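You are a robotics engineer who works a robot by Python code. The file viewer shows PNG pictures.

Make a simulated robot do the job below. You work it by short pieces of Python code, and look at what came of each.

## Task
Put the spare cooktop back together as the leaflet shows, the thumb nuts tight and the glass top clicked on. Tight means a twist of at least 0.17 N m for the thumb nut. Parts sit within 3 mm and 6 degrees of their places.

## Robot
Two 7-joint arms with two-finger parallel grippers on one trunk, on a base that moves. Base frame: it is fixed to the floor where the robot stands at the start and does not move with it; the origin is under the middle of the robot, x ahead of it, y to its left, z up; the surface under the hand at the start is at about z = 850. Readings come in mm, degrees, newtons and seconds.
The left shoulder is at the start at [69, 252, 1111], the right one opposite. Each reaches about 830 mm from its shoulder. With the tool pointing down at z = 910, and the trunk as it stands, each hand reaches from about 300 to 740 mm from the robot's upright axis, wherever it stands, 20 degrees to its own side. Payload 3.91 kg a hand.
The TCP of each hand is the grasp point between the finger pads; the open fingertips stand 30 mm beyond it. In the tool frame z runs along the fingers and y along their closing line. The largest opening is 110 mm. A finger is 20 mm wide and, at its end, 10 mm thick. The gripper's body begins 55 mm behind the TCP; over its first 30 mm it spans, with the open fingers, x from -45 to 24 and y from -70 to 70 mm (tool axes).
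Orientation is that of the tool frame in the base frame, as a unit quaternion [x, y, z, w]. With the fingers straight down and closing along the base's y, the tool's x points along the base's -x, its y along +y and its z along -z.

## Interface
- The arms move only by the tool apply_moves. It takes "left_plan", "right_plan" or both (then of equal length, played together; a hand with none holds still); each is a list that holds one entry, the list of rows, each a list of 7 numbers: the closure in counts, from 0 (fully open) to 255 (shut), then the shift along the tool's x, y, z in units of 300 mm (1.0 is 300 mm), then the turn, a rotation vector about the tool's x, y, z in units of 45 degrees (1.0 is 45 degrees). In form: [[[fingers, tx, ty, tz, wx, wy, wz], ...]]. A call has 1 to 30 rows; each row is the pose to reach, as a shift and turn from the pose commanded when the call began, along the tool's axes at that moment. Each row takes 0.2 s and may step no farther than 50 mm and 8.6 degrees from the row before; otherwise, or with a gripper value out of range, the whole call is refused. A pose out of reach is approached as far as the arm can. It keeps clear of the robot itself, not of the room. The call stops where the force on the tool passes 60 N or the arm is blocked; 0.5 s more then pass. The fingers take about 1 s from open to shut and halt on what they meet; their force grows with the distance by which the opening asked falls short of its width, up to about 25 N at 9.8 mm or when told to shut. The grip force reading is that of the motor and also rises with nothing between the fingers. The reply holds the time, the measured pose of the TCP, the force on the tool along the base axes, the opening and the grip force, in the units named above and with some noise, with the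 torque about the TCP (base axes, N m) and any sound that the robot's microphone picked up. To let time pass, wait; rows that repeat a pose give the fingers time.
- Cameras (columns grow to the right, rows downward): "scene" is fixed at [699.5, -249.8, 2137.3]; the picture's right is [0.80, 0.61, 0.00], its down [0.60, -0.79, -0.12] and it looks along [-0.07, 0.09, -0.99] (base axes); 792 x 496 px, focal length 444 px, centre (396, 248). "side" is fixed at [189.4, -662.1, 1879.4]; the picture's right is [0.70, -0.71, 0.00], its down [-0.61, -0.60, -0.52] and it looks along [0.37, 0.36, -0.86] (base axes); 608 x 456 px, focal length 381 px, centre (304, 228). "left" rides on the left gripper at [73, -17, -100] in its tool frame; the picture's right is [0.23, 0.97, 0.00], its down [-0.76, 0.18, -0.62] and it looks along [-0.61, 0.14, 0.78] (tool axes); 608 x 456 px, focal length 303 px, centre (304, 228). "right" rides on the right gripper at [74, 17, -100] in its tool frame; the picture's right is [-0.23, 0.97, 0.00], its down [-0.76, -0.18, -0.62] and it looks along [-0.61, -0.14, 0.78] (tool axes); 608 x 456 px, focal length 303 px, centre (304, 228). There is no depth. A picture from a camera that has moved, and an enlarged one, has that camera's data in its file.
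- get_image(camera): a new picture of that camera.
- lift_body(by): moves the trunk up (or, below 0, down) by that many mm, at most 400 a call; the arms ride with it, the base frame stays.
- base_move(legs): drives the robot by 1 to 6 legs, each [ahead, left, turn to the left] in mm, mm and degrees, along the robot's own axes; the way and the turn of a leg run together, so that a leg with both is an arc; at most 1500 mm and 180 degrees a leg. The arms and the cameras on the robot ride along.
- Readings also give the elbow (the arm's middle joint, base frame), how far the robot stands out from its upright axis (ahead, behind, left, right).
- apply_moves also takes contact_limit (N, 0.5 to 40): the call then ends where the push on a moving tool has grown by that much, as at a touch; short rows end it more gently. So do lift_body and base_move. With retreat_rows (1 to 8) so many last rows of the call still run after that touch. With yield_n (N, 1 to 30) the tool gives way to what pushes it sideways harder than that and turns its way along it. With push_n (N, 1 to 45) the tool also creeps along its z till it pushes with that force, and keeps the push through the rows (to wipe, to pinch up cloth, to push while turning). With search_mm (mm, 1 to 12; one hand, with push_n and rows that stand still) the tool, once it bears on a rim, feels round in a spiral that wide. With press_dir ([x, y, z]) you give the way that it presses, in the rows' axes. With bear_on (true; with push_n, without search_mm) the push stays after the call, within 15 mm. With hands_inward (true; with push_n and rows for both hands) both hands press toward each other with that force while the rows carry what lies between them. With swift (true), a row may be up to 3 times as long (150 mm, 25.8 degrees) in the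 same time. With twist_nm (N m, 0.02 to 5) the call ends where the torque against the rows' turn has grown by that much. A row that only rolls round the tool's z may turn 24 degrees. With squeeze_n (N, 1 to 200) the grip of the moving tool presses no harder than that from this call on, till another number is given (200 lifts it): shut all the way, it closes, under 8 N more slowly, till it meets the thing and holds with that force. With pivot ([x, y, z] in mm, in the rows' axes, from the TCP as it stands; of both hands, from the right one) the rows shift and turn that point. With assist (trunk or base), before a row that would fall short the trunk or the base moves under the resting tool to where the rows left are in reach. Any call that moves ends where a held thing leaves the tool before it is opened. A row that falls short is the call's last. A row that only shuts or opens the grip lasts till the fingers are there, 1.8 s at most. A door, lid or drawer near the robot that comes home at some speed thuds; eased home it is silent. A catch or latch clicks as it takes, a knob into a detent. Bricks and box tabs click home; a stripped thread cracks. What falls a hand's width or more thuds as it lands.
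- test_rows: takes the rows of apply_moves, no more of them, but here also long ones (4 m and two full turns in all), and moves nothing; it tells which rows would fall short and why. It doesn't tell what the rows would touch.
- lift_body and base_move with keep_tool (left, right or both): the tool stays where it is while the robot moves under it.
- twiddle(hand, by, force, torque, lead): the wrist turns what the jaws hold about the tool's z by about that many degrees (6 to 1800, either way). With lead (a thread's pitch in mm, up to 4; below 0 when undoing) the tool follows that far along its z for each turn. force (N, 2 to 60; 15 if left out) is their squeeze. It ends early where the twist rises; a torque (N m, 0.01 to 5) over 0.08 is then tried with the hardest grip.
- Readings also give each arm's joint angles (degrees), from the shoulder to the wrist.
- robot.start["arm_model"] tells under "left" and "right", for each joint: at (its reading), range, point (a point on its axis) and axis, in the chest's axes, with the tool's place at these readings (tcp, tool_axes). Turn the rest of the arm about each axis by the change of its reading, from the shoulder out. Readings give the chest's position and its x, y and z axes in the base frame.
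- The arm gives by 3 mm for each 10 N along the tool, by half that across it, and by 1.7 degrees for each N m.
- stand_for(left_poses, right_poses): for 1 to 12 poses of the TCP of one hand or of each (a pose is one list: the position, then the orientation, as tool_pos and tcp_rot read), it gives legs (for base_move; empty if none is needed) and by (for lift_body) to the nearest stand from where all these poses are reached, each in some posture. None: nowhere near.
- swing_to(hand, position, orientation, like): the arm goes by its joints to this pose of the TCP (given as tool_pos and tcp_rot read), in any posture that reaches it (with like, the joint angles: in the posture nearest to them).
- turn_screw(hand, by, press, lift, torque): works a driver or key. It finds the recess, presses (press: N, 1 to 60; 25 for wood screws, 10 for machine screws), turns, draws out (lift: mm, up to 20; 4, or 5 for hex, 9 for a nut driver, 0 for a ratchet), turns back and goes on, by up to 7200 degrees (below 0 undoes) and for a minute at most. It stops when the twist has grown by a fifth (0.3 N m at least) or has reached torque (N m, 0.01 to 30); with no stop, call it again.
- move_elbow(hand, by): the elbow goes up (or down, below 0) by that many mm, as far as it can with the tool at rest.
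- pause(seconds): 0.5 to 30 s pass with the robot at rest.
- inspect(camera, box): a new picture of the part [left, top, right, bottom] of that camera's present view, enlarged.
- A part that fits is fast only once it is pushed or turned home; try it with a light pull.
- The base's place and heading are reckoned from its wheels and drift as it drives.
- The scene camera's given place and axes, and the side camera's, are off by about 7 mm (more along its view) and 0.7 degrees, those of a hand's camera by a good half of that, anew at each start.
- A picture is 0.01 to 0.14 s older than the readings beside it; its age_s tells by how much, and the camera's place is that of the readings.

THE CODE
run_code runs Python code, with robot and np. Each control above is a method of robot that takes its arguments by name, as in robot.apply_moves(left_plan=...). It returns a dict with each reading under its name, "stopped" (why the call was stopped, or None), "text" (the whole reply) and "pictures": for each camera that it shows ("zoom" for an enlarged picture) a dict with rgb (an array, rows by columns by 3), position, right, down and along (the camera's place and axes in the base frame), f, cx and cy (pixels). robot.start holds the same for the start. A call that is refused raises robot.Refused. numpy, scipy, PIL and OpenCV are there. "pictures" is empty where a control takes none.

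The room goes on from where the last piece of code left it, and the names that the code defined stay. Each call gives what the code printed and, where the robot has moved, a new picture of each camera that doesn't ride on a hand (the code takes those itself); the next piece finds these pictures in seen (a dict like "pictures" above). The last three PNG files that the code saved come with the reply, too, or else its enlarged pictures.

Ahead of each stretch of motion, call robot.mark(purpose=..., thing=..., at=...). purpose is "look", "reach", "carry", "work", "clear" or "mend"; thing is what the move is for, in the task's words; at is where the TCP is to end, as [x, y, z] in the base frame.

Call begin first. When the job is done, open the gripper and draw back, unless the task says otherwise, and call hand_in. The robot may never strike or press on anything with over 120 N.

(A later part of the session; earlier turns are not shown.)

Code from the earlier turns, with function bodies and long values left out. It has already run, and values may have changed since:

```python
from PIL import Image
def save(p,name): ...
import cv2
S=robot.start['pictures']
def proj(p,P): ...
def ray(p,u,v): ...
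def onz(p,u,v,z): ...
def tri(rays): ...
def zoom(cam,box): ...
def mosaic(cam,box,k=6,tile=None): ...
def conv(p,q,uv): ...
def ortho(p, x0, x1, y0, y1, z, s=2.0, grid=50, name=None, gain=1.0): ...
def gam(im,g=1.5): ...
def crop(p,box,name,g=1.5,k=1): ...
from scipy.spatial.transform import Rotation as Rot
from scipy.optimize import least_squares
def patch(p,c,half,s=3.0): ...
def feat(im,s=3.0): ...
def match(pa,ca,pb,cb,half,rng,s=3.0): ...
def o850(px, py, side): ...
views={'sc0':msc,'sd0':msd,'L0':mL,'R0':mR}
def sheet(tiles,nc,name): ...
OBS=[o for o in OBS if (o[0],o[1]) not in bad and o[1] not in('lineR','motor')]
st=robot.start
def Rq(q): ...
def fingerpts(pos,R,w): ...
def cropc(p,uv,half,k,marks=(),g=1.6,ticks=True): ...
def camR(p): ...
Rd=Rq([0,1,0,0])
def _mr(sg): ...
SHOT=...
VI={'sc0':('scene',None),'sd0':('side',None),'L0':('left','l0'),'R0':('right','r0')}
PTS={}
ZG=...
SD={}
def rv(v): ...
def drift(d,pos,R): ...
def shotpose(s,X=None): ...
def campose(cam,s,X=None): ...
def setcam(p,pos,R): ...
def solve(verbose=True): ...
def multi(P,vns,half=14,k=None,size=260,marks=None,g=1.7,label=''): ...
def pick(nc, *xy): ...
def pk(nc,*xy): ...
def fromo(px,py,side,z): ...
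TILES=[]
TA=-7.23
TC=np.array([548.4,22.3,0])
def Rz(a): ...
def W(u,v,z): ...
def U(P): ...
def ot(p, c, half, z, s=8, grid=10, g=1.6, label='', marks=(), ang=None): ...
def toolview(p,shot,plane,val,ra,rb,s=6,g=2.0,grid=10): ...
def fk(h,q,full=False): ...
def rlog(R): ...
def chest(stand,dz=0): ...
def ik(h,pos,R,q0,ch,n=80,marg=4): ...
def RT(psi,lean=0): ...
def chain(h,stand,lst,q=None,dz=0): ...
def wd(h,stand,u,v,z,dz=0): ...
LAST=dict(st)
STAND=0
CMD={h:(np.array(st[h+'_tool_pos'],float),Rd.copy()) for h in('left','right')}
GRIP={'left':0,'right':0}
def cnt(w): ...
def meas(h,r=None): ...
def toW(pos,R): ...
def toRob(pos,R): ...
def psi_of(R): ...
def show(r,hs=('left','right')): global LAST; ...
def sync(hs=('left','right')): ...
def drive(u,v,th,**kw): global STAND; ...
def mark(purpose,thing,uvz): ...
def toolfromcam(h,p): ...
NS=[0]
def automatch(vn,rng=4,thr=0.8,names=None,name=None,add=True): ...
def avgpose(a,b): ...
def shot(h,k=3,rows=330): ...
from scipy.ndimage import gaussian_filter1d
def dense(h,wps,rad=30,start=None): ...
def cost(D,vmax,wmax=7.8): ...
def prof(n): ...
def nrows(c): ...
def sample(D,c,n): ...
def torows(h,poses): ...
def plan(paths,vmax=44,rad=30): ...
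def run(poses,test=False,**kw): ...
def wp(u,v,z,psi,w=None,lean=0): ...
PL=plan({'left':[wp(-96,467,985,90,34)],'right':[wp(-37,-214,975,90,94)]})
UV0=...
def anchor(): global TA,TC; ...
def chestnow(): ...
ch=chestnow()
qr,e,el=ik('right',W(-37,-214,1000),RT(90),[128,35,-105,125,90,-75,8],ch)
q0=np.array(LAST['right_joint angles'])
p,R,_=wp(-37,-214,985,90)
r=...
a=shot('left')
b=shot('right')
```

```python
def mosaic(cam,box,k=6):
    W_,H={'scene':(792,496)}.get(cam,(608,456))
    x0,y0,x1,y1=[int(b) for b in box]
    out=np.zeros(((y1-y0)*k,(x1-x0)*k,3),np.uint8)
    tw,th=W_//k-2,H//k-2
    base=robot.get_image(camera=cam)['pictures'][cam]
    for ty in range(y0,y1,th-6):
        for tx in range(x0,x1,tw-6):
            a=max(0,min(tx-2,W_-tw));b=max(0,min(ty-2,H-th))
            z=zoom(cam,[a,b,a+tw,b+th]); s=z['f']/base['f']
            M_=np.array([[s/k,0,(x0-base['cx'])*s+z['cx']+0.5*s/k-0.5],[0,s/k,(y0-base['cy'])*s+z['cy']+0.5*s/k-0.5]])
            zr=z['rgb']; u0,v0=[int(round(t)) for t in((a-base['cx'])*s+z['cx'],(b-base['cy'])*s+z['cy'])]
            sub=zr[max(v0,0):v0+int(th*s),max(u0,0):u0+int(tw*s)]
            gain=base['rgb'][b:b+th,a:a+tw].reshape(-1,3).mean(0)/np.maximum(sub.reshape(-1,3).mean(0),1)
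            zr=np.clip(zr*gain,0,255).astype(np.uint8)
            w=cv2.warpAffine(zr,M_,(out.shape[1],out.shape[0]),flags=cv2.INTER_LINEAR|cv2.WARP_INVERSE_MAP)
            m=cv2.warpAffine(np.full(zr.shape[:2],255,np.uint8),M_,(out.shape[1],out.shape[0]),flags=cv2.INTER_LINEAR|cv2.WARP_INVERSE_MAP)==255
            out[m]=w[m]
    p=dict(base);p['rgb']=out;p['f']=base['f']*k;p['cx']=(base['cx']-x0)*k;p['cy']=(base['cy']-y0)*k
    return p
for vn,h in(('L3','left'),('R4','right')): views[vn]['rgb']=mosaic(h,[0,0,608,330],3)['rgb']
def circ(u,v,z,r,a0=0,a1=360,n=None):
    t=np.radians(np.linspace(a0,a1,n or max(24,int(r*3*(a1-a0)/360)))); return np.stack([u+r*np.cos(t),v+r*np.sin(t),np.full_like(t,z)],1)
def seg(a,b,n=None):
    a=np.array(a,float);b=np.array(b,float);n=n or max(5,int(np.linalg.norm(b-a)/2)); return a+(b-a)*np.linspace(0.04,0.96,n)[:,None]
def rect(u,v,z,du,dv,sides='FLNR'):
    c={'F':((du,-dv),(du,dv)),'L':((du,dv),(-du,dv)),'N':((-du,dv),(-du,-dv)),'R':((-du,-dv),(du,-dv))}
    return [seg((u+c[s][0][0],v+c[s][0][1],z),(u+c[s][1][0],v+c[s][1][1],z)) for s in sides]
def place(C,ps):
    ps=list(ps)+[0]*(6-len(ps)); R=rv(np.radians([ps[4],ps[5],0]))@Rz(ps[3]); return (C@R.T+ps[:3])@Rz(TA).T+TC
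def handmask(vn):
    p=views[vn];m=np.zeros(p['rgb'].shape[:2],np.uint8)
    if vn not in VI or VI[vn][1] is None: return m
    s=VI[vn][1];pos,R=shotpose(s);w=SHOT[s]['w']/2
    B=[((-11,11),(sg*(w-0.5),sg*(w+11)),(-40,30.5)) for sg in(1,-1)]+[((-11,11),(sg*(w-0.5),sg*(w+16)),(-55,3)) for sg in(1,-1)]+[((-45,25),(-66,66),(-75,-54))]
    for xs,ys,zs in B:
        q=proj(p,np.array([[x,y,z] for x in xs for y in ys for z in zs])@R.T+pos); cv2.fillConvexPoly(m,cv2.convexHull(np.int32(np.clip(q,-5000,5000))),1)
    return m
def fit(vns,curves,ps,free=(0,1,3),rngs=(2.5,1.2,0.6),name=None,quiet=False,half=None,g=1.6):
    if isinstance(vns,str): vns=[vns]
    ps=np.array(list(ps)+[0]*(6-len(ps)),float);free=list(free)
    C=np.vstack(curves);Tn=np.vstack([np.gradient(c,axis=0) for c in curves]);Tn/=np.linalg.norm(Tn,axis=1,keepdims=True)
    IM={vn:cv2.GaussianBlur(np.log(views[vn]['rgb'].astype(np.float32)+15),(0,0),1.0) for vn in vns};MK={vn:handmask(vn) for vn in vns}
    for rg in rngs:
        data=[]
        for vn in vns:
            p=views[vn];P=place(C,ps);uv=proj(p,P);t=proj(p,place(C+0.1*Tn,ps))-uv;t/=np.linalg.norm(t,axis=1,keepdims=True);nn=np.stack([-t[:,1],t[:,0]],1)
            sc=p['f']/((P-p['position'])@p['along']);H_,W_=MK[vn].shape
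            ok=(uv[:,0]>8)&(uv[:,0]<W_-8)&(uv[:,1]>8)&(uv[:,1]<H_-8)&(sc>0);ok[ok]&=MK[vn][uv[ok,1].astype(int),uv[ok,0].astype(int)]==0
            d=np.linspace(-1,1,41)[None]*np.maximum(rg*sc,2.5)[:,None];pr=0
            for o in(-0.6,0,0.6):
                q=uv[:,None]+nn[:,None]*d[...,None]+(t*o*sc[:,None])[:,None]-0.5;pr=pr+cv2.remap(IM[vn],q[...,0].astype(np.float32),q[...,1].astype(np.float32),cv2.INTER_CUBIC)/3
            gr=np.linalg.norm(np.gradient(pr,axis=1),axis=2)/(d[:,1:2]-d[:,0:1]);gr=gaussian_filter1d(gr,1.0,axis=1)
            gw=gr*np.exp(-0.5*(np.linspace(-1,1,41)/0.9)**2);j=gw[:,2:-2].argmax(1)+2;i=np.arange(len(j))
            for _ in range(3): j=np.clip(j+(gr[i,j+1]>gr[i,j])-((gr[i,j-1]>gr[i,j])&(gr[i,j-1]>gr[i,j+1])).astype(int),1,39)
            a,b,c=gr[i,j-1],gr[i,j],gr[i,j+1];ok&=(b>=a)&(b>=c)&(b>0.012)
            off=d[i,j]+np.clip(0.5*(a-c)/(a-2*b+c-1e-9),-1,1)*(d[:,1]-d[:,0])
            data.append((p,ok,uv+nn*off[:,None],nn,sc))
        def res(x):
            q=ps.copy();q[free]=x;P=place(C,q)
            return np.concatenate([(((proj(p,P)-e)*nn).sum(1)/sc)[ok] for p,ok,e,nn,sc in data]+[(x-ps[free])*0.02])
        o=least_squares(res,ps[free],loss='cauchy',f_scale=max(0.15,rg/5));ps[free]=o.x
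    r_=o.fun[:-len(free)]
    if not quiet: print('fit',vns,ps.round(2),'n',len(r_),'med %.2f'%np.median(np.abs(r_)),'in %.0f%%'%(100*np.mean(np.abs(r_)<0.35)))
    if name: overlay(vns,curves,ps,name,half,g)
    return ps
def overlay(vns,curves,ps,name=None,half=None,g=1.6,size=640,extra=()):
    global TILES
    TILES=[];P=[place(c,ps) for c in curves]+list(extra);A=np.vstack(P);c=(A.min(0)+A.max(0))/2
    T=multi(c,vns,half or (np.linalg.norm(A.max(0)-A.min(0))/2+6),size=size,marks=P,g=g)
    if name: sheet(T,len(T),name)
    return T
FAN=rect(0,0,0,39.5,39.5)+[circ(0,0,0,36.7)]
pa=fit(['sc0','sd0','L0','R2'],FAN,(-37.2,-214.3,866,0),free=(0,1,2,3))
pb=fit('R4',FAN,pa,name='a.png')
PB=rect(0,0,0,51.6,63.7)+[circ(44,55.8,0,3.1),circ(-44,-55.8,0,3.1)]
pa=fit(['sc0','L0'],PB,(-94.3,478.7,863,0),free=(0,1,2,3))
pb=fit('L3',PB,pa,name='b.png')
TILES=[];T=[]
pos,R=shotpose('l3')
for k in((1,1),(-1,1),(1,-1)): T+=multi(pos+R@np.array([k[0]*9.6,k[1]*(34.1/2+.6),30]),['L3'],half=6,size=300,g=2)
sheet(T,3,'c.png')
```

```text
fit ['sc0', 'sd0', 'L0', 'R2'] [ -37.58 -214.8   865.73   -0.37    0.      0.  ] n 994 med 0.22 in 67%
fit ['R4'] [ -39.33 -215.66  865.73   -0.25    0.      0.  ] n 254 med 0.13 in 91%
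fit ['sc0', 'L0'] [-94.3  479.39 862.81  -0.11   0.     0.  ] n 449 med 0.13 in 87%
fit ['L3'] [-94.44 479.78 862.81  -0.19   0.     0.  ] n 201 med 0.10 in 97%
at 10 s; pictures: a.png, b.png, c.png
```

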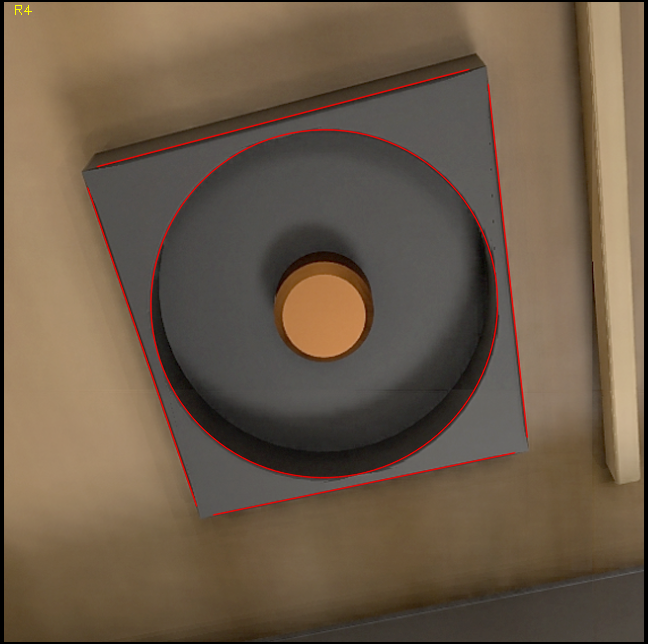

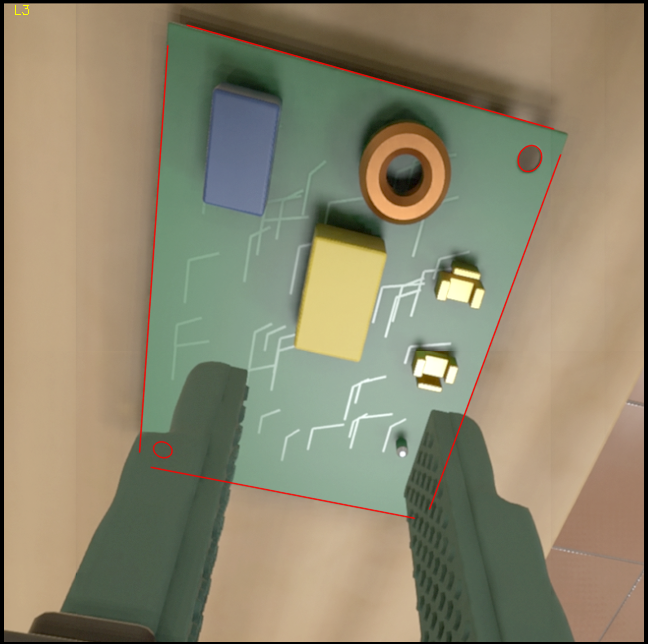

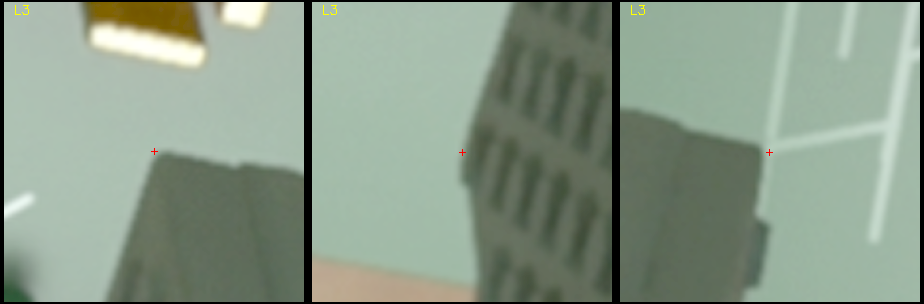

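```python
def addfit(nm,curves,ps,vns,pts,rngs=(2.5,1.2,0.6),free=(0,1,3)):
    pts=np.array(pts,float)
    for i,q in enumerate(place(pts,ps)): PTS.setdefault(f'{nm}{i}',q)
    for vn in vns:
        q=fit(vn,curves,ps,rngs=rngs,free=free)
        for i,P in enumerate(place(pts,q)): OBS.append([vn,f'{nm}{i}',proj(views[vn],P),1])
    if len(pts)>1 and np.ptp(pts[:,2])==0: ZG[nm]=[f'{nm}{i}' for i in range(len(pts))]
addfit('fan',FAN,(-37.6,-214.8,865.8,-0.3),['sd0','L0','R2','R4'],[(35,35,0),(-35,35,0),(0,-35,0)])
addfit('pcb',PB,(-94.3,479.4,862.8,-0.1),['sc0','L3'],[(45,-55,0),(-45,-55,0),(0,55,0)])
OBS=[o for o in OBS if o[0]!='R4' or o[1].startswith('fan')]
automatch('R4',4,0.7,name='a.png')
sg=solve();anchor()
fit('R4',FAN,(-37.6,-214.8,865.8,-0.3));fit(['sd0','L0','R2'],FAN,(-37.6,-214.8,865.8,-0.3),free=(0,1,2,3))
def handuv(s):
    p,R=shotpose(s.lower());return U(p).round(2),round(psi_of(R),2),np.degrees(Rz(-TA)@R[:,2])[:2].round(2)
print(handuv('r4'),handuv('l3'))
T=[ot('L3',(-130,470),(14,24),z,s=16,g=1.0,grid=5) for z in(863,867,871)]+[ot('R4',(40,-274.5),(14,24),z,s=16,g=1.3,grid=5) for z in(855,860,862)]
sheet(T,2,'b.png')
```

```text
fit ['sd0'] [ -37.33 -215.04  865.8    -0.24    0.      0.  ] n 257 med 0.27 in 60%
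fit ['L0'] [ -37.72 -214.43  865.8    -0.43    0.      0.  ] n 258 med 0.20 in 73%
fit ['R2'] [ -37.45 -214.86  865.8    -0.44    0.      0.  ] n 242 med 0.21 in 82%
fit ['R4'] [ -39.34 -215.68  865.8    -0.25    0.      0.  ] n 255 med 0.12 in 92%
fit ['sc0'] [-94.31 479.4  862.8   -0.08   0.     0.  ] n 275 med 0.13 in 87%
fit ['L3'] [-94.44 479.78 862.8   -0.19   0.     0.  ] n 202 med 0.10 in 97%
R4 grille(-3.1,-0.7;0.79) ventR(-2.1,-1.5;0.98)
rms 0.11 big: [('sc0', ('r0', (-1, 1)), [-0.7, 0.1])]
scene [-0.89 -2.97  2.08  0.41  0.08 -0.27] [1.75 1.66 1.39 0.08 0.09 0.08]
side [ 3.01 -1.41 -4.05  0.04 -0.29  0.08] [1.36 1.3  1.39 0.07 0.07 0.08]
left [ 2.84  2.26  2.55 -0.2   0.22  0.31] [0.27 0.42 0.64 0.1  0.07 0.07]
right [-0.78 -1.84 -3.38  0.04 -0.34  0.05] [0.31 0.43 0.65 0.1  0.07 0.06]
tip [ 9.61  0.66 30.08] [0.14 0.21 0.4 ]
drift 1 [-2.41  1.42  0.09] [0.63 0.59 0.06]
{'l0': [0.12, 0.05, -0.26, -0.02, -0.02, -0.01], 'r0': [-0.12, -0.05, -0.1, -0.01, 0.01, 0.0], 'l1': [-0.5, 0.09, 0.03, 0.03, 0.03, -0.02], 'r2': [-0.14, -0.25, -0.28, 0.01, 0.02, 0.02], 'l3': [-0.17, 0.01, 0.11, 0.0, 0.0, 0.01], 'r4': [1.04, 0.14, 0.37, 0.03, -0.02, -0.06]}
TA -7.33 TC [548.71  22.35  -0.69] res [0.62 1.31 0.34]
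fit ['R4'] [ -37.65 -214.8   865.8    -0.33    0.      0.  ] n 242 med 0.24 in 71%
fit ['sd0', 'L0', 'R2'] [ -37.59 -215.17  865.92   -0.36    0.      0.  ] n 740 med 0.23 in 67%
(array([ -37.03, -214.  ,  984.63]), np.float64(90.0), array([0.03, 0.21])) (array([-95.03, 467.29, 984.54]), np.float64(90.15), array([ 0.03, -0.16]))
at 10 s; pictures: a.png, b.png
```

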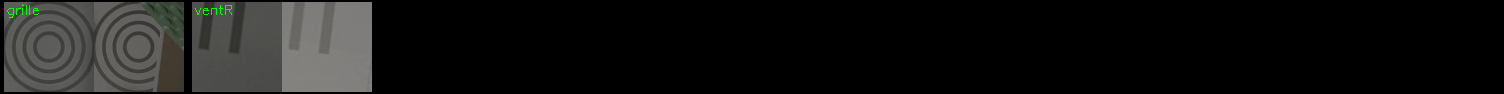

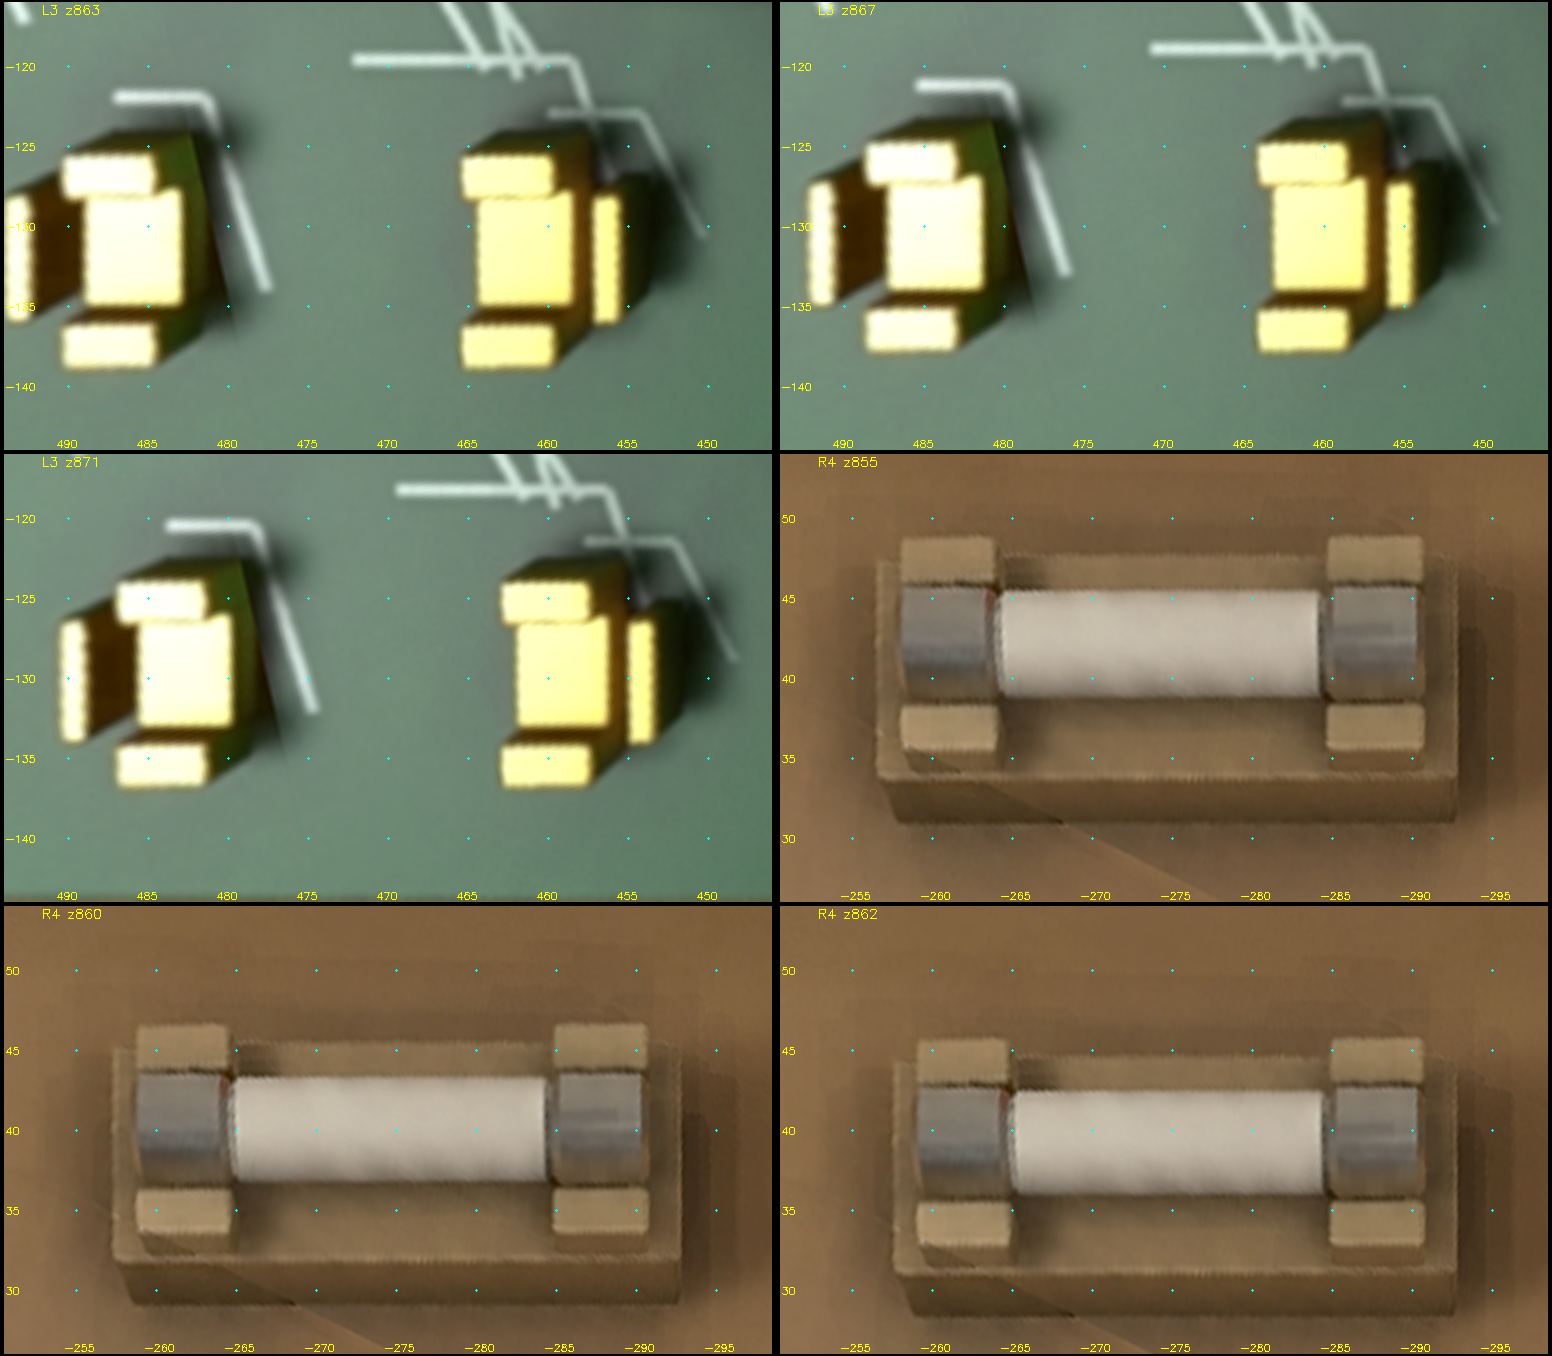

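```python
OFF={h:(np.zeros(3),np.eye(3)) for h in CMD}
def fixoff(vn):
    s=vn.lower();h=SHOT[s]['hand'];p,R=shotpose(s);pc,Rc=toW(*SHOT[s]['cmd']);OFF[h]=(p-pc,R@Rc.T)
    print('hand',h,handuv(s),'off',(Rz(-TA)@OFF[h][0]).round(2),np.degrees(Rz(-TA)@rlog(OFF[h][1])).round(2))
def wq(h,u,v,z,psi,w=None,lean=0,R=None):
    R=RT(psi,lean) if R is None else R
    p,R=toRob(W(u,v,z)-OFF[h][0],OFF[h][1].T@R); return (p,R,None if w is None else cnt(w))
def go(h,*wps,vmax=44,rad=30,test=False,**kw):
    return run(plan({h:[wq(h,*w) for w in wps]},vmax,rad),test=test,**kw)
def grip(h,w=0,n=1,**kw):
    return run({h:[(*CMD[h],cnt(w))]*n},**kw)
print(U(fromo(370,1155,'b',860)))
fixoff('R4');fixoff('L3')
mark('reach','fan frame',(-37.6,-214.8,890.6))
r=go('right',(-37.6,-214.8,925,89.7,88),(-37.6,-214.8,890.6,89.7,88),vmax=25)
r=grip('right',0)
assert 74<r['right_width']<82
mark('carry','fan frame',(100,-72,899))
r=go('right',(-37.6,-214.8,972,89.7),(100,-72,972,90),(100,-72,914,90),rad=35)
v=shot('right');Image.fromarray(gam(views[v]['rgb'],1.6)).save('a.png');automatch(v,4,0.75,names=['ventL','ventL2','ventR','pad1','pad2','nutR1','red'])
```

```text
[ -97.37551992 -245.69274835  860.68991447]
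hand right (array([ -37.03, -214.  ,  984.63]), np.float64(90.0), array([0.03, 0.21])) off [-0.7   0.06 -1.1 ] [ 0.21 -0.03 -0.03]
hand left (array([-95.03, 467.29, 984.54]), np.float64(90.15), array([ 0.03, -0.16])) off [ 0.63  0.38 -1.18] [-0.16 -0.03  0.12]
t 11.8 stopped: None ["right joints allow a turn about the tool's z of: [160.0, -180.0]"]
 r uvz [ -36.6 -216.1  891.5] psi 89.6 tilt [0. 0.] m-c [ 0.2 -1.2 -0.2] [ 0.2 -0.1 -0.2] w 88.0 gf 0.0 F [-0.3, -0.1, -0.1] T [-0.01, 0.0, 0.0] q [125, 43, -102, 137, 87, -81, 14]
t 12.8 stopped: None ["right joints allow a turn about the tool's z of: [150.0, -180.0]"]
 r uvz [ -36.4 -216.1  891.7] psi 89.6 tilt [ 0.1 -0.1] m-c [ 0.3 -1.3 -0. ] [ 0.1 -0.1 -0.2] w 79.2 gf 24.5 F [0.0, 0.4, -0.8] T [0.02, -0.01, 0.0] q [125, 43, -102, 137, 87, -81, 14]
t 15.3 stopped: None ["right joints allow a turn about the tool's z of: [180.0, -160.0]"]
 r uvz [101.4 -72.1 915.7] psi 90.2 tilt [-0.2 -0.2] m-c [ 0.7 -0.2  0.6] [0.1 0.1 0.2] w 79.2 gf 24.5 F [0.1, -0.1, -0.5] T [0.0, -0.02, -0.01] q [125, 17, -98, 93, 95, -83, -5]
R5
at 15 s; pictures: scene, side, a.png
```

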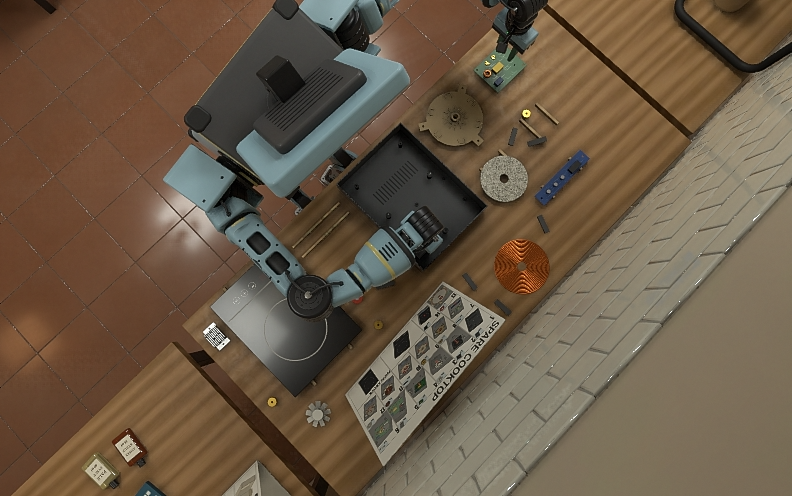

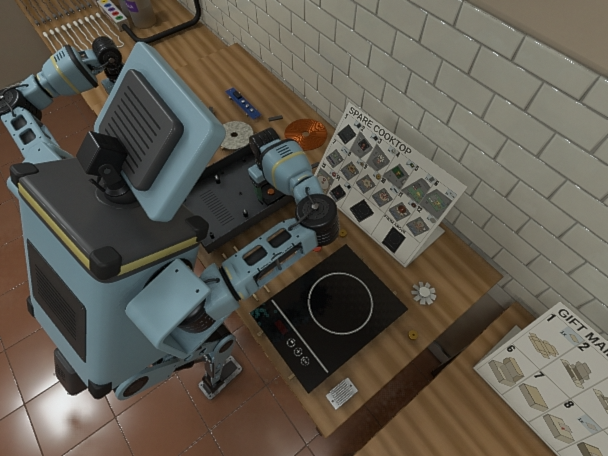

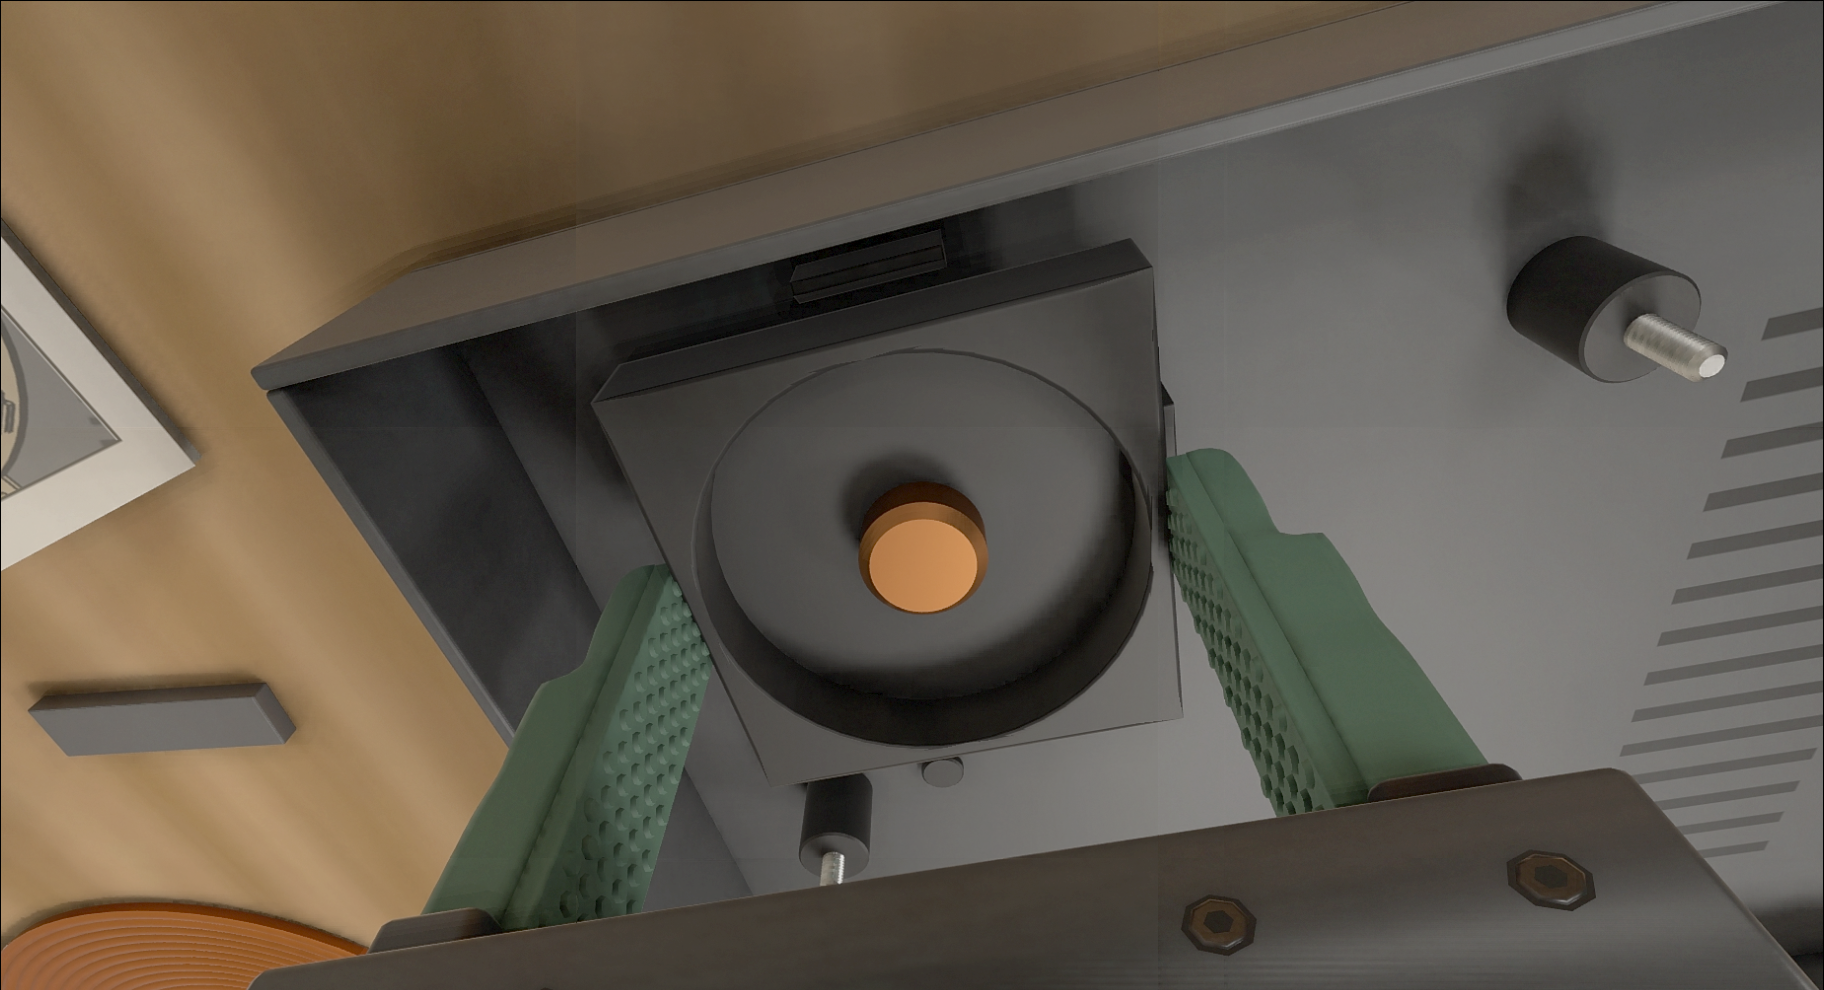

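```python
FAN=rect(0,0,0,39.8,39.8)+[circ(0,0,0,36.9)]
STUDS=[(138,0),(-9,84.87),(-9,-84.87)]
SEATS=[circ(u,v,880,8) for u,v in STUDS]
POSTS=[circ(-135,s*90,883,6) for s in(1,-1)]
VENTS=sum([rect(-66,-71.5+11*i,858.2,22,2,'LR') for i in range(14)],[])+[seg((uu,-73+11*i,858.2),(uu,-70+11*i,858.2),4) for i in range(14) for uu in(-44,-88)]
GRILLE=[circ(100,-72,858.2,r+d) for r in(10.5,18.5,26.5,34.5) for d in(-1.2,1.2)]
for nm,cv_,vs in(('seat',SEATS,['sc0','sd0','L0','L1','R2','R4']),('posts',POSTS,['sc0','L0','R0','R4']),('vents',VENTS,['sc0','L0','R0']),('grille',GRILLE,['sc0','sd0','L0','L1','R2'])):
    print(nm,end=' ');fit(vs,cv_,(0,0,0,0),free=(0,1,2) if nm=='grille' else (0,1,2,3),rngs=(1.2,0.8,0.6))
TABS=rect(100,-72-42,867.5,12,1.5)+rect(100-42,-72,867.5,1.5,12)
RIM=rect(0,0,902.4,175,130)+rect(0,0,902.4,172.5,127.5)
im=gam(views['R5']['rgb'],2.0).copy()
def draw(im,p,curves,ps=(0,0,0,0),col=(255,0,0)):
    for c in curves: cv2.polylines(im,[np.int32(np.round((proj(p,place(c,ps))-0.5)*16))],False,col,1,cv2.LINE_AA,4)
    return im
draw(im,views['R5'],SEATS+VENTS+TABS+RIM+[circ(112,-2,860.5,5)]);draw(im,views['R5'],FAN,(100,-72,889.4,0),(0,255,0))
Image.fromarray(im).save('a.png')
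```

```text
seat fit ['sc0', 'sd0', 'L0', 'L1', 'R2', 'R4'] [-0.06 -0.1  -0.57 -0.09  0.    0.  ] n 349 med 0.20 in 72%
posts fit ['sc0', 'L0', 'R0', 'R4'] [-0.2  -0.34  0.3  -0.02  0.    0.  ] n 127 med 0.20 in 75%
vents fit ['sc0', 'L0', 'R0'] [-0.31  1.46 -0.01 -0.05  0.    0.  ] n 2088 med 0.15 in 93%
grille fit ['sc0', 'sd0', 'L0', 'L1', 'R2'] [-0.22 -0.39  0.17  0.    0.    0.  ] n 2539 med 0.15 in 93%
at 15 s; pictures: a.png
```

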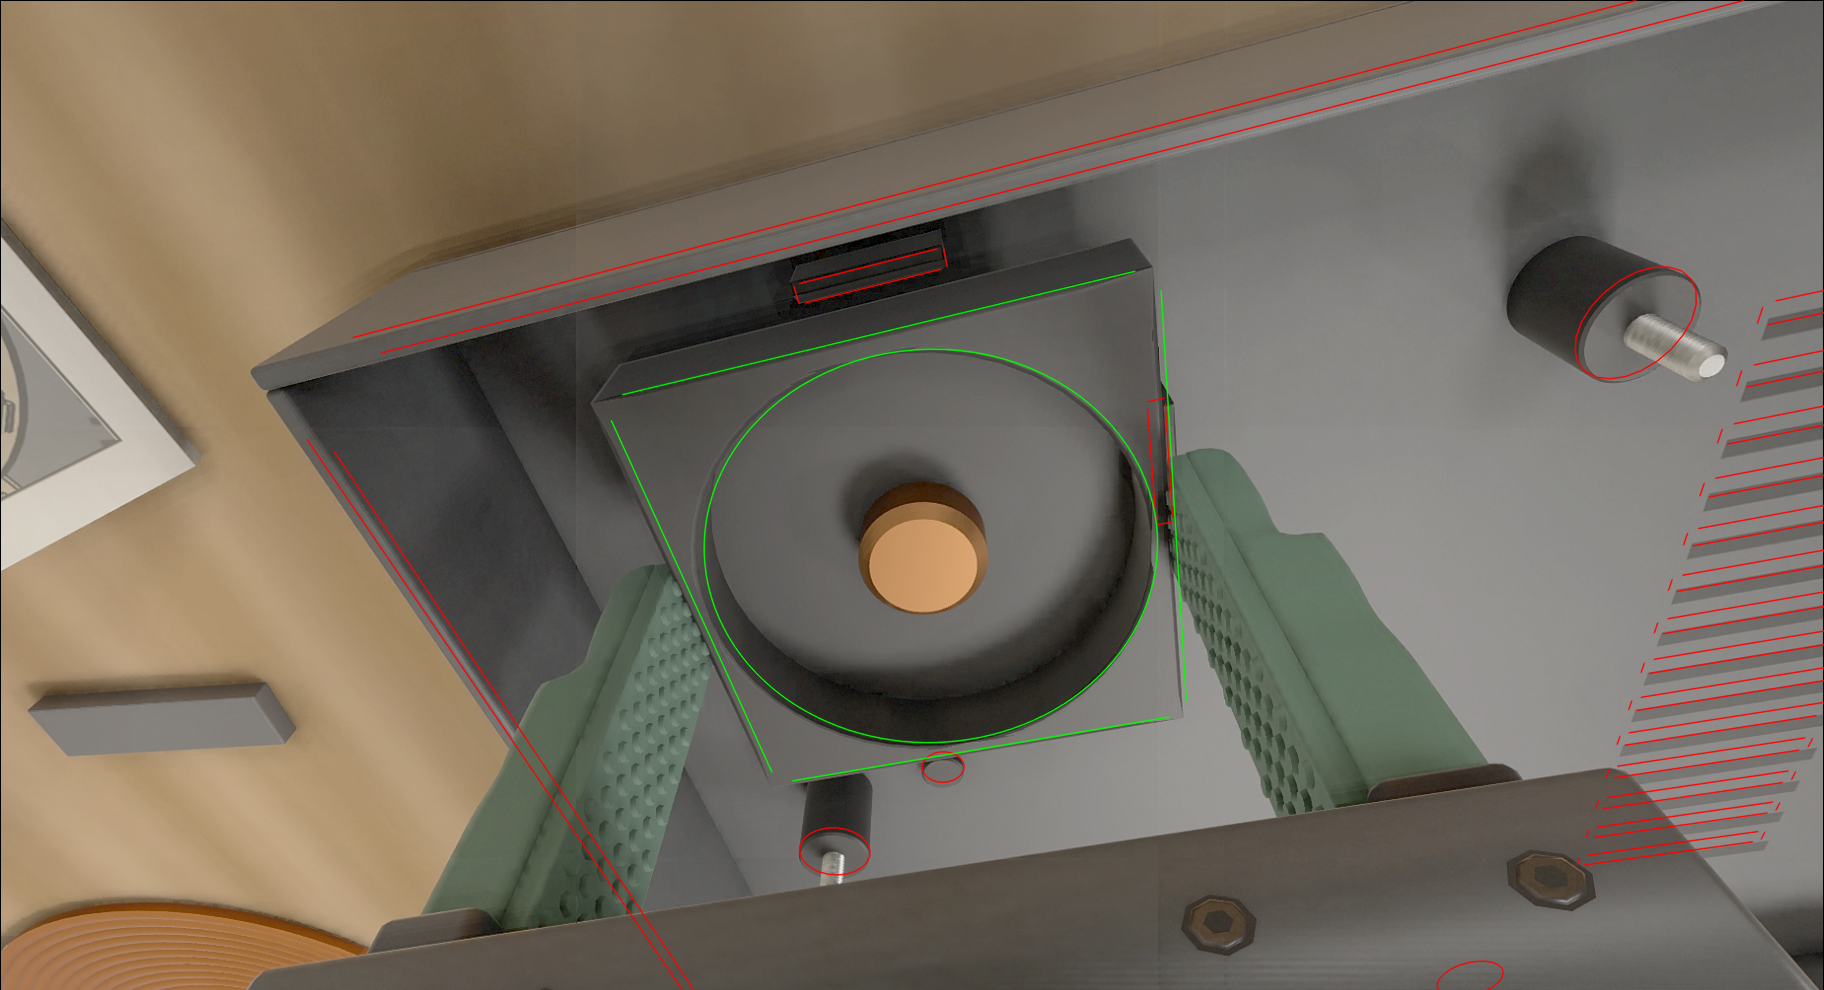

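```python
VENTS=sum([rect(-66.3,-70.05+11*i,858.2,22,2,'LR') for i in range(14)],[])+[seg((uu,-71.5+11*i,858.2),(uu,-68.6+11*i,858.2),4) for i in range(14) for uu in(-44.3,-88.3)]
C8=[circ(0,0,0,8)]
addfit('sF',C8,(138,0,879.4),['sc0','sd0','L0','L1','R2','R5'],[(0,0,0)],rngs=(1.2,.8,.6),free=(0,1))
addfit('sL',C8,(-9,84.8,879.4),['sc0','sd0','L0','L1'],[(0,0,0)],rngs=(1.2,.8,.6),free=(0,1))
addfit('sR',C8,(-9,-84.9,879.4),['sc0','sd0','L0','L1','R2','R4','R5'],[(0,0,0)],rngs=(1.2,.8,.6),free=(0,1))
ZG['seats']=['sF0','sL0','sR0']
addfit('vent',VENTS,(0,0,0,0),['sc0','L0','R0','R5'],[(-44,-60,858.2),(-44,40,858.2)],rngs=(1.2,.8,.6))
addfit('padA',[circ(0,0,0,5)],(112,-2,860.3),['sc0','sd0','L0','R5'],[(0,0,0)],rngs=(1.2,.8,.6),free=(0,1))
solve(False);anchor()
for k in('sF0','sL0','sR0','padA0','grille'): print(k,U(PTS[k]).round(2))
fixoff('R5')
FAN=rect(0,0,0,40,40)+[circ(0,0,0,37.1)]
f=fit('R5',FAN,(101,-72,889.4,0),free=(0,1,2,3),name='a.png')
t=fit('R5',rect(0,-42,0,12,1.5,'FNLR'),(100,-72,867.5,0),free=(0,1),rngs=(1,.6),name='b.png',g=2.5)
```

```text
fit ['sc0'] [138.05  -0.07 879.4    0.     0.     0.  ] n 24 med 0.12 in 75%
fit ['sd0'] [137.96  -0.49 879.4    0.     0.     0.  ] n 24 med 0.11 in 83%
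fit ['L0'] [137.47  -0.43 879.4    0.     0.     0.  ] n 24 med 0.12 in 71%
fit ['L1'] [137.84  -0.29 879.4    0.     0.     0.  ] n 22 med 0.08 in 77%
fit ['R2'] [137.81  -0.48 879.4    0.     0.     0.  ] n 24 med 0.13 in 92%
fit ['R5'] [138.88   1.94 879.4    0.     0.     0.  ] n 11 med 0.03 in 91%
fit ['sc0'] [ -9.71  84.61 879.4    0.     0.     0.  ] n 23 med 0.19 in 61%
fit ['sd0'] [ -8.87  85.11 879.4    0.     0.     0.  ] n 24 med 0.13 in 79%
fit ['L0'] [ -8.76  84.78 879.4    0.     0.     0.  ] n 24 med 0.14 in 83%
fit ['L1'] [ -8.64  84.97 879.4    0.     0.     0.  ] n 23 med 0.12 in 83%
fit ['sc0'] [ -9.4 -84.9 879.4   0.    0.    0. ] n 24 med 0.12 in 88%
fit ['sd0'] [ -9.07 -84.86 879.4    0.     0.     0.  ] n 24 med 0.12 in 83%
fit ['L0'] [ -9.05 -85.1  879.4    0.     0.     0.  ] n 24 med 0.15 in 75%
fit ['L1'] [ -8.96 -85.19 879.4    0.     0.     0.  ] n 21 med 0.19 in 71%
fit ['R2'] [ -9.19 -84.95 879.4    0.     0.     0.  ] n 24 med 0.12 in 88%
fit ['R4'] [ -9.22 -84.86 879.4    0.     0.     0.  ] n 24 med 0.08 in 92%
fit ['R5'] [-10.11 -83.82 879.4    0.     0.     0.  ] n 23 med 0.06 in 100%
fit ['sc0'] [-0.16  0.06  0.   -0.05  0.    0.  ] n 727 med 0.14 in 96%
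fit ['L0'] [ 0.02  0.03  0.   -0.05  0.    0.  ] n 712 med 0.16 in 89%
fit ['R0'] [ 0.06 -0.12  0.   -0.14  0.    0.  ] n 645 med 0.13 in 100%
fit ['R5'] [-1.2  -2.27  0.   -0.37  0.    0.  ] n 108 med 0.12 in 94%
fit ['sc0'] [112.02  -2.09 860.3    0.     0.     0.  ] n 24 med 0.22 in 58%
fit ['sd0'] [112.12  -2.27 860.3    0.     0.     0.  ] n 23 med 0.15 in 74%
fit ['L0'] [111.94  -2.41 860.3    0.     0.     0.  ] n 23 med 0.13 in 61%
fit ['R5'] [112.5   -0.03 860.3    0.     0.     0.  ] n 23 med 0.05 in 91%
rms 0.19 big: [('sc0', 'sL0', [0.6, 0.3]), ('R5', 'sR0', [0.3, -1.1]), ('R5', 'vent0', [-0.4, 1.6]), ('R5', 'vent1', [-0.0, 1.6]), ('sc0', ('r0', (-1, 1)), [-0.7, -0.1])]
TA -7.347 TC [549.18  22.19   0.26] res [0.38 0.81 0.32]
sF0 [137.83  -0.22 879.48]
sL0 [ -9.04  84.7  879.58]
sR0 [ -9.14 -84.85 879.46]
padA0 [111.9   -2.25 860.82]
grille [ 99.83 -72.37 858.28]
hand right (array([100.75, -72.04, 913.91]), np.float64(89.97), array([-0.14, -0.1 ])) off [ 0.44 -0.09 -0.24] [ 0.11  0.12 -0.02]
fit ['R5'] [100.69 -71.44 888.09  -0.23   0.     0.  ] n 240 med 0.08 in 91%
fit ['R5'] [ 99.25 -72.06 867.5    0.     0.     0.  ] n 34 med 0.06 in 82%
at 15 s; pictures: a.png, b.png
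```

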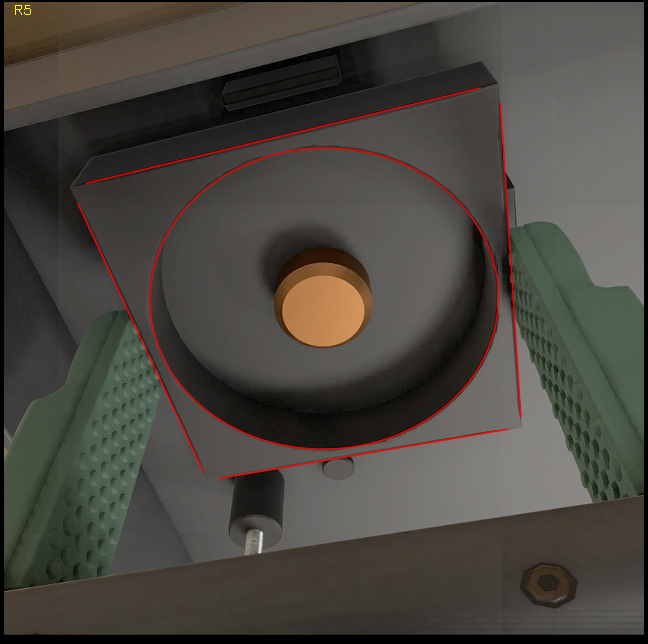

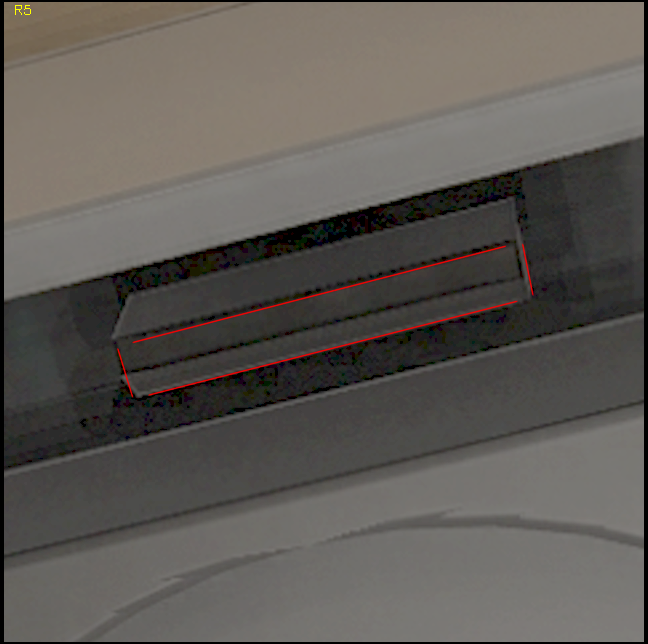

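```python
OBS=[o for o in OBS if not(o[0]=='R5' and o[1].startswith('vent'))]
solve(False);anchor()
addfit('vent',VENTS,(0,0,0,0),['R5'],[(-44,-60,858.2),(-44,40,858.2)],rngs=(1.0,.8,.6))
solve();anchor()
for k in('sF0','sL0','sR0','padA0','grille'): print(k,U(PTS[k]).round(2))
fixoff('R5')
f=fit('R5',FAN,(101,-72,888.4,0),free=(0,1,2,3))
t=fit('R5',rect(0,-42,0,12,1.5,'FNLR'),(100,-72,867.5,0),free=(0,1),rngs=(1,.6))
f=fit('R5',FAN,f,free=(0,1,2,3,4,5))
```

```text
rms 0.11 big: [('sc0', ('r0', (-1, 1)), [-0.6, 0.0])]
TA -7.323 TC [548.88  22.31   0.09] res [0.4  0.88 0.16]
fit ['R5'] [-0.31  0.28  0.   -0.05  0.    0.  ] n 240 med 0.07 in 100%
rms 0.11 big: [('sc0', ('r0', (-1, 1)), [-0.7, 0.0])]
scene [-1.95 -3.15  2.39  0.41  0.13 -0.28] [1.65 1.54 1.31 0.07 0.08 0.07]
side [ 1.98 -0.51 -3.57  0.12 -0.24  0.04] [1.3  1.21 1.32 0.06 0.07 0.07]
left [ 2.92  2.05  2.21 -0.3   0.2   0.29] [0.26 0.41 0.62 0.09 0.07 0.06]
right [-0.87 -2.04 -3.48 -0.04 -0.31  0.06] [0.29 0.4  0.64 0.08 0.07 0.06]
tip [ 9.63  0.72 30.08] [0.14 0.21 0.4 ]
drift 1 [-2.47  1.36  0.08] [0.61 0.57 0.06]
{'r0': [-0.06, -0.04, 0.02, 0.01, 0.0, 0.0], 'l1': [-0.66, 0.19, 0.18, 0.03, 0.02, -0.02], 'r2': [-0.07, -0.11, -0.07, 0.01, 0.01, 0.02], 'l3': [-0.13, -0.08, 0.13, -0.0, 0.0, 0.01], 'r4': [1.4, 0.27, 0.67, 0.04, -0.03, -0.06], 'r5': [-0.1, -0.27, -0.9, -0.02, -0.0, -0.0]}
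TA -7.324 TC [548.85  22.3    0.1 ] res [0.39 0.87 0.15]
sF0 [137.81  -0.28 879.46]
sL0 [ -9.03  84.68 879.61]
sR0 [ -9.21 -85.   879.55]
padA0 [111.92  -2.25 860.52]
grille [ 99.81 -72.4  858.3 ]
hand right (array([100.81, -72.86, 914.24]), np.float64(90.19), array([-0.1 , -0.15])) off [ 0.33 -0.74 -0.07] [0.06 0.07 0.18]
fit ['R5'] [100.8  -72.28 888.39   0.05   0.     0.  ] n 235 med 0.09 in 91%
fit ['R5'] [ 99.61 -72.88 867.5    0.     0.     0.  ] n 34 med 0.04 in 88%
fit ['R5'] [100.91 -72.43 888.7    0.16  -0.32   0.51] n 237 med 0.06 in 95%
at 15 s; pictures: none, as the robot has not moved
```

```python
mark('carry','fan frame',(99.8,-72.9,900))
r=go('right',(99.8,-72.9,910,90.1),(99.8,-72.9,896,90.1),vmax=4,rad=2,contact_limit=10)
print(r['text'])
```

```text
t 16.9 stopped: None ["right joints allow a turn about the tool's z of: [180.0, -160.0]"]
 r uvz [100.8 -71.4 899.9] psi 90.0 tilt [ 0.1 -0.1] m-c [1.4 0.5 3.8] [-0.  -0.   0.1] w 79.2 gf 25.1 F [1.1, -0.8, 8.8] T [-0.02, 0.04, 0.01] q [123, 17, -99, 93, 94, -82, -5]
time: 16.9
left_tool_pos: [517.2, 497.0, 984.2]
left_tcp_rot: [-0.661, 0.751, -0.001, 0.0]
left_ft_force: [0.7, 0.3, -0.4]
left_torque: [0.05, -0.01, -0.01]
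left_width: 34.1
left_grip_force: 0.0
left_joint angles: [139.2, 89.0, -99.3, 104.4, -86.8, 100.3, -84.2]
left_elbow: [215.5, 537.2, 1115.5]
right_tool_pos: [642.1, -62.9, 900.0]
right_tcp_rot: [-0.66, 0.751, -0.001, 0.0]
right_ft_force: [1.1, -0.8, 8.8]
right_torque: [-0.02, 0.04, 0.01]
right_width: 79.2
right_grip_force: 25.1
right_joint angles: [123.4, 17.1, -98.9, 92.7, 93.7, -82.2, -4.9]
right_elbow: [547.9, -354.2, 1129.2]
right joints allow a turn about the tool's z of: [180.0, -160.0]
trunk travel left (down, up): [-373.0, 142.0]
robot x, y, heading: [136.4, -52.6, 2.4]
stands out: [562.0, 300.0, 643.0, 386.0]
chest position: [189.3, -49.6, 1118.9]
chest axes: [[0.8733, 0.0399, -0.4856], [-0.0457, 0.999, -0.0001], [0.4851, 0.0223, 0.8742]]
at 17 s; pictures: scene, side
```

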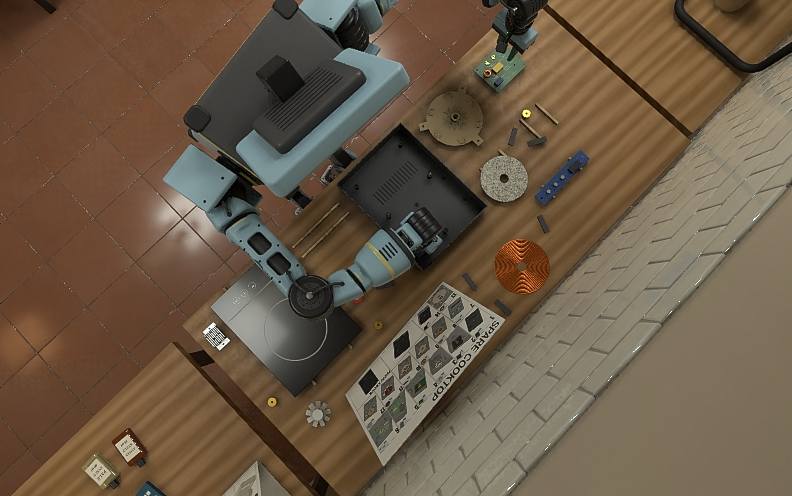

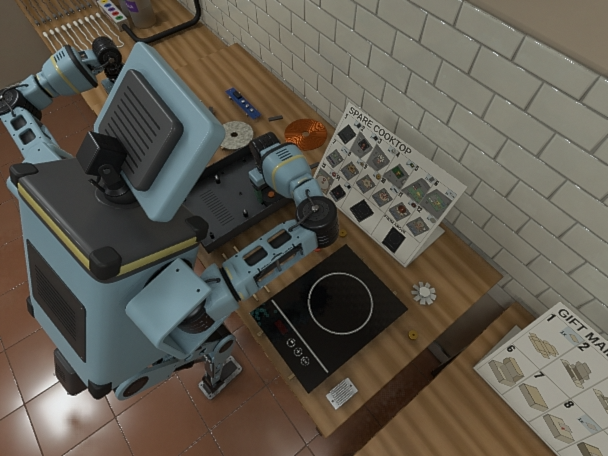

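```python
def localize(vn,curves,rngs=(1.5,1.0,0.6),free=(0,1,2,3),ps0=(0,0,0,0),nominal=(0,0,0,0)):
    """fit known static curves, then move the hand pose so that they lie at their nominal place"""
    ps=fit(vn,curves,ps0,free=free,rngs=rngs)
    E=np.array([[0,0,0],[1,0,0],[0,1,0],[0,0,1.]]);A=place(E,ps);B=place(E,nominal)
    Rr=(B[1:]-B[0]).T@(A[1:]-A[0]);s=vn.lower();p,R=shotpose(s);p2=B[0]+Rr@(p-A[0]);R2=Rr@R
    pr,Rb=toRob(p2,R2);SD[s]=np.r_[pr-SHOT[s]['pos'],np.degrees(rlog(Rb@SHOT[s]['R'].T))]
    setcam(views[vn],*campose(*VI[vn]));fixoff(vn)
SEATS=[circ(137.8,-0.25,879.5,8),circ(-9.05,84.7,879.5,8),circ(-9.2,-85.0,879.5,8)]
v=shot('right')
localize(v,SEATS+VENTS+[circ(111.9,-2.25,860.5,5)])
f=fit(v,FAN,(100,-72.3,874.3,0),free=(0,1,2,3,4,5))
im=gam(views[v]['rgb'],2.0).copy();draw(im,views[v],SEATS+VENTS);draw(im,views[v],FAN,f,(0,255,0));Image.fromarray(im).save('a.png')
```

```text
fit ['R6'] [-0.26  0.92 -0.09 -0.09  0.    0.  ] n 145 med 0.06 in 99%
hand right (array([100.31, -72.5 , 899.58]), np.float64(90.17), array([ 0.12, -0.07])) off [ 0.84 -0.34  3.51] [-0.   -0.05  0.25]
fit ['R6'] [100.48 -71.98 873.95   0.15  -0.21   0.24] n 235 med 0.06 in 93%
at 17 s; pictures: a.png
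```

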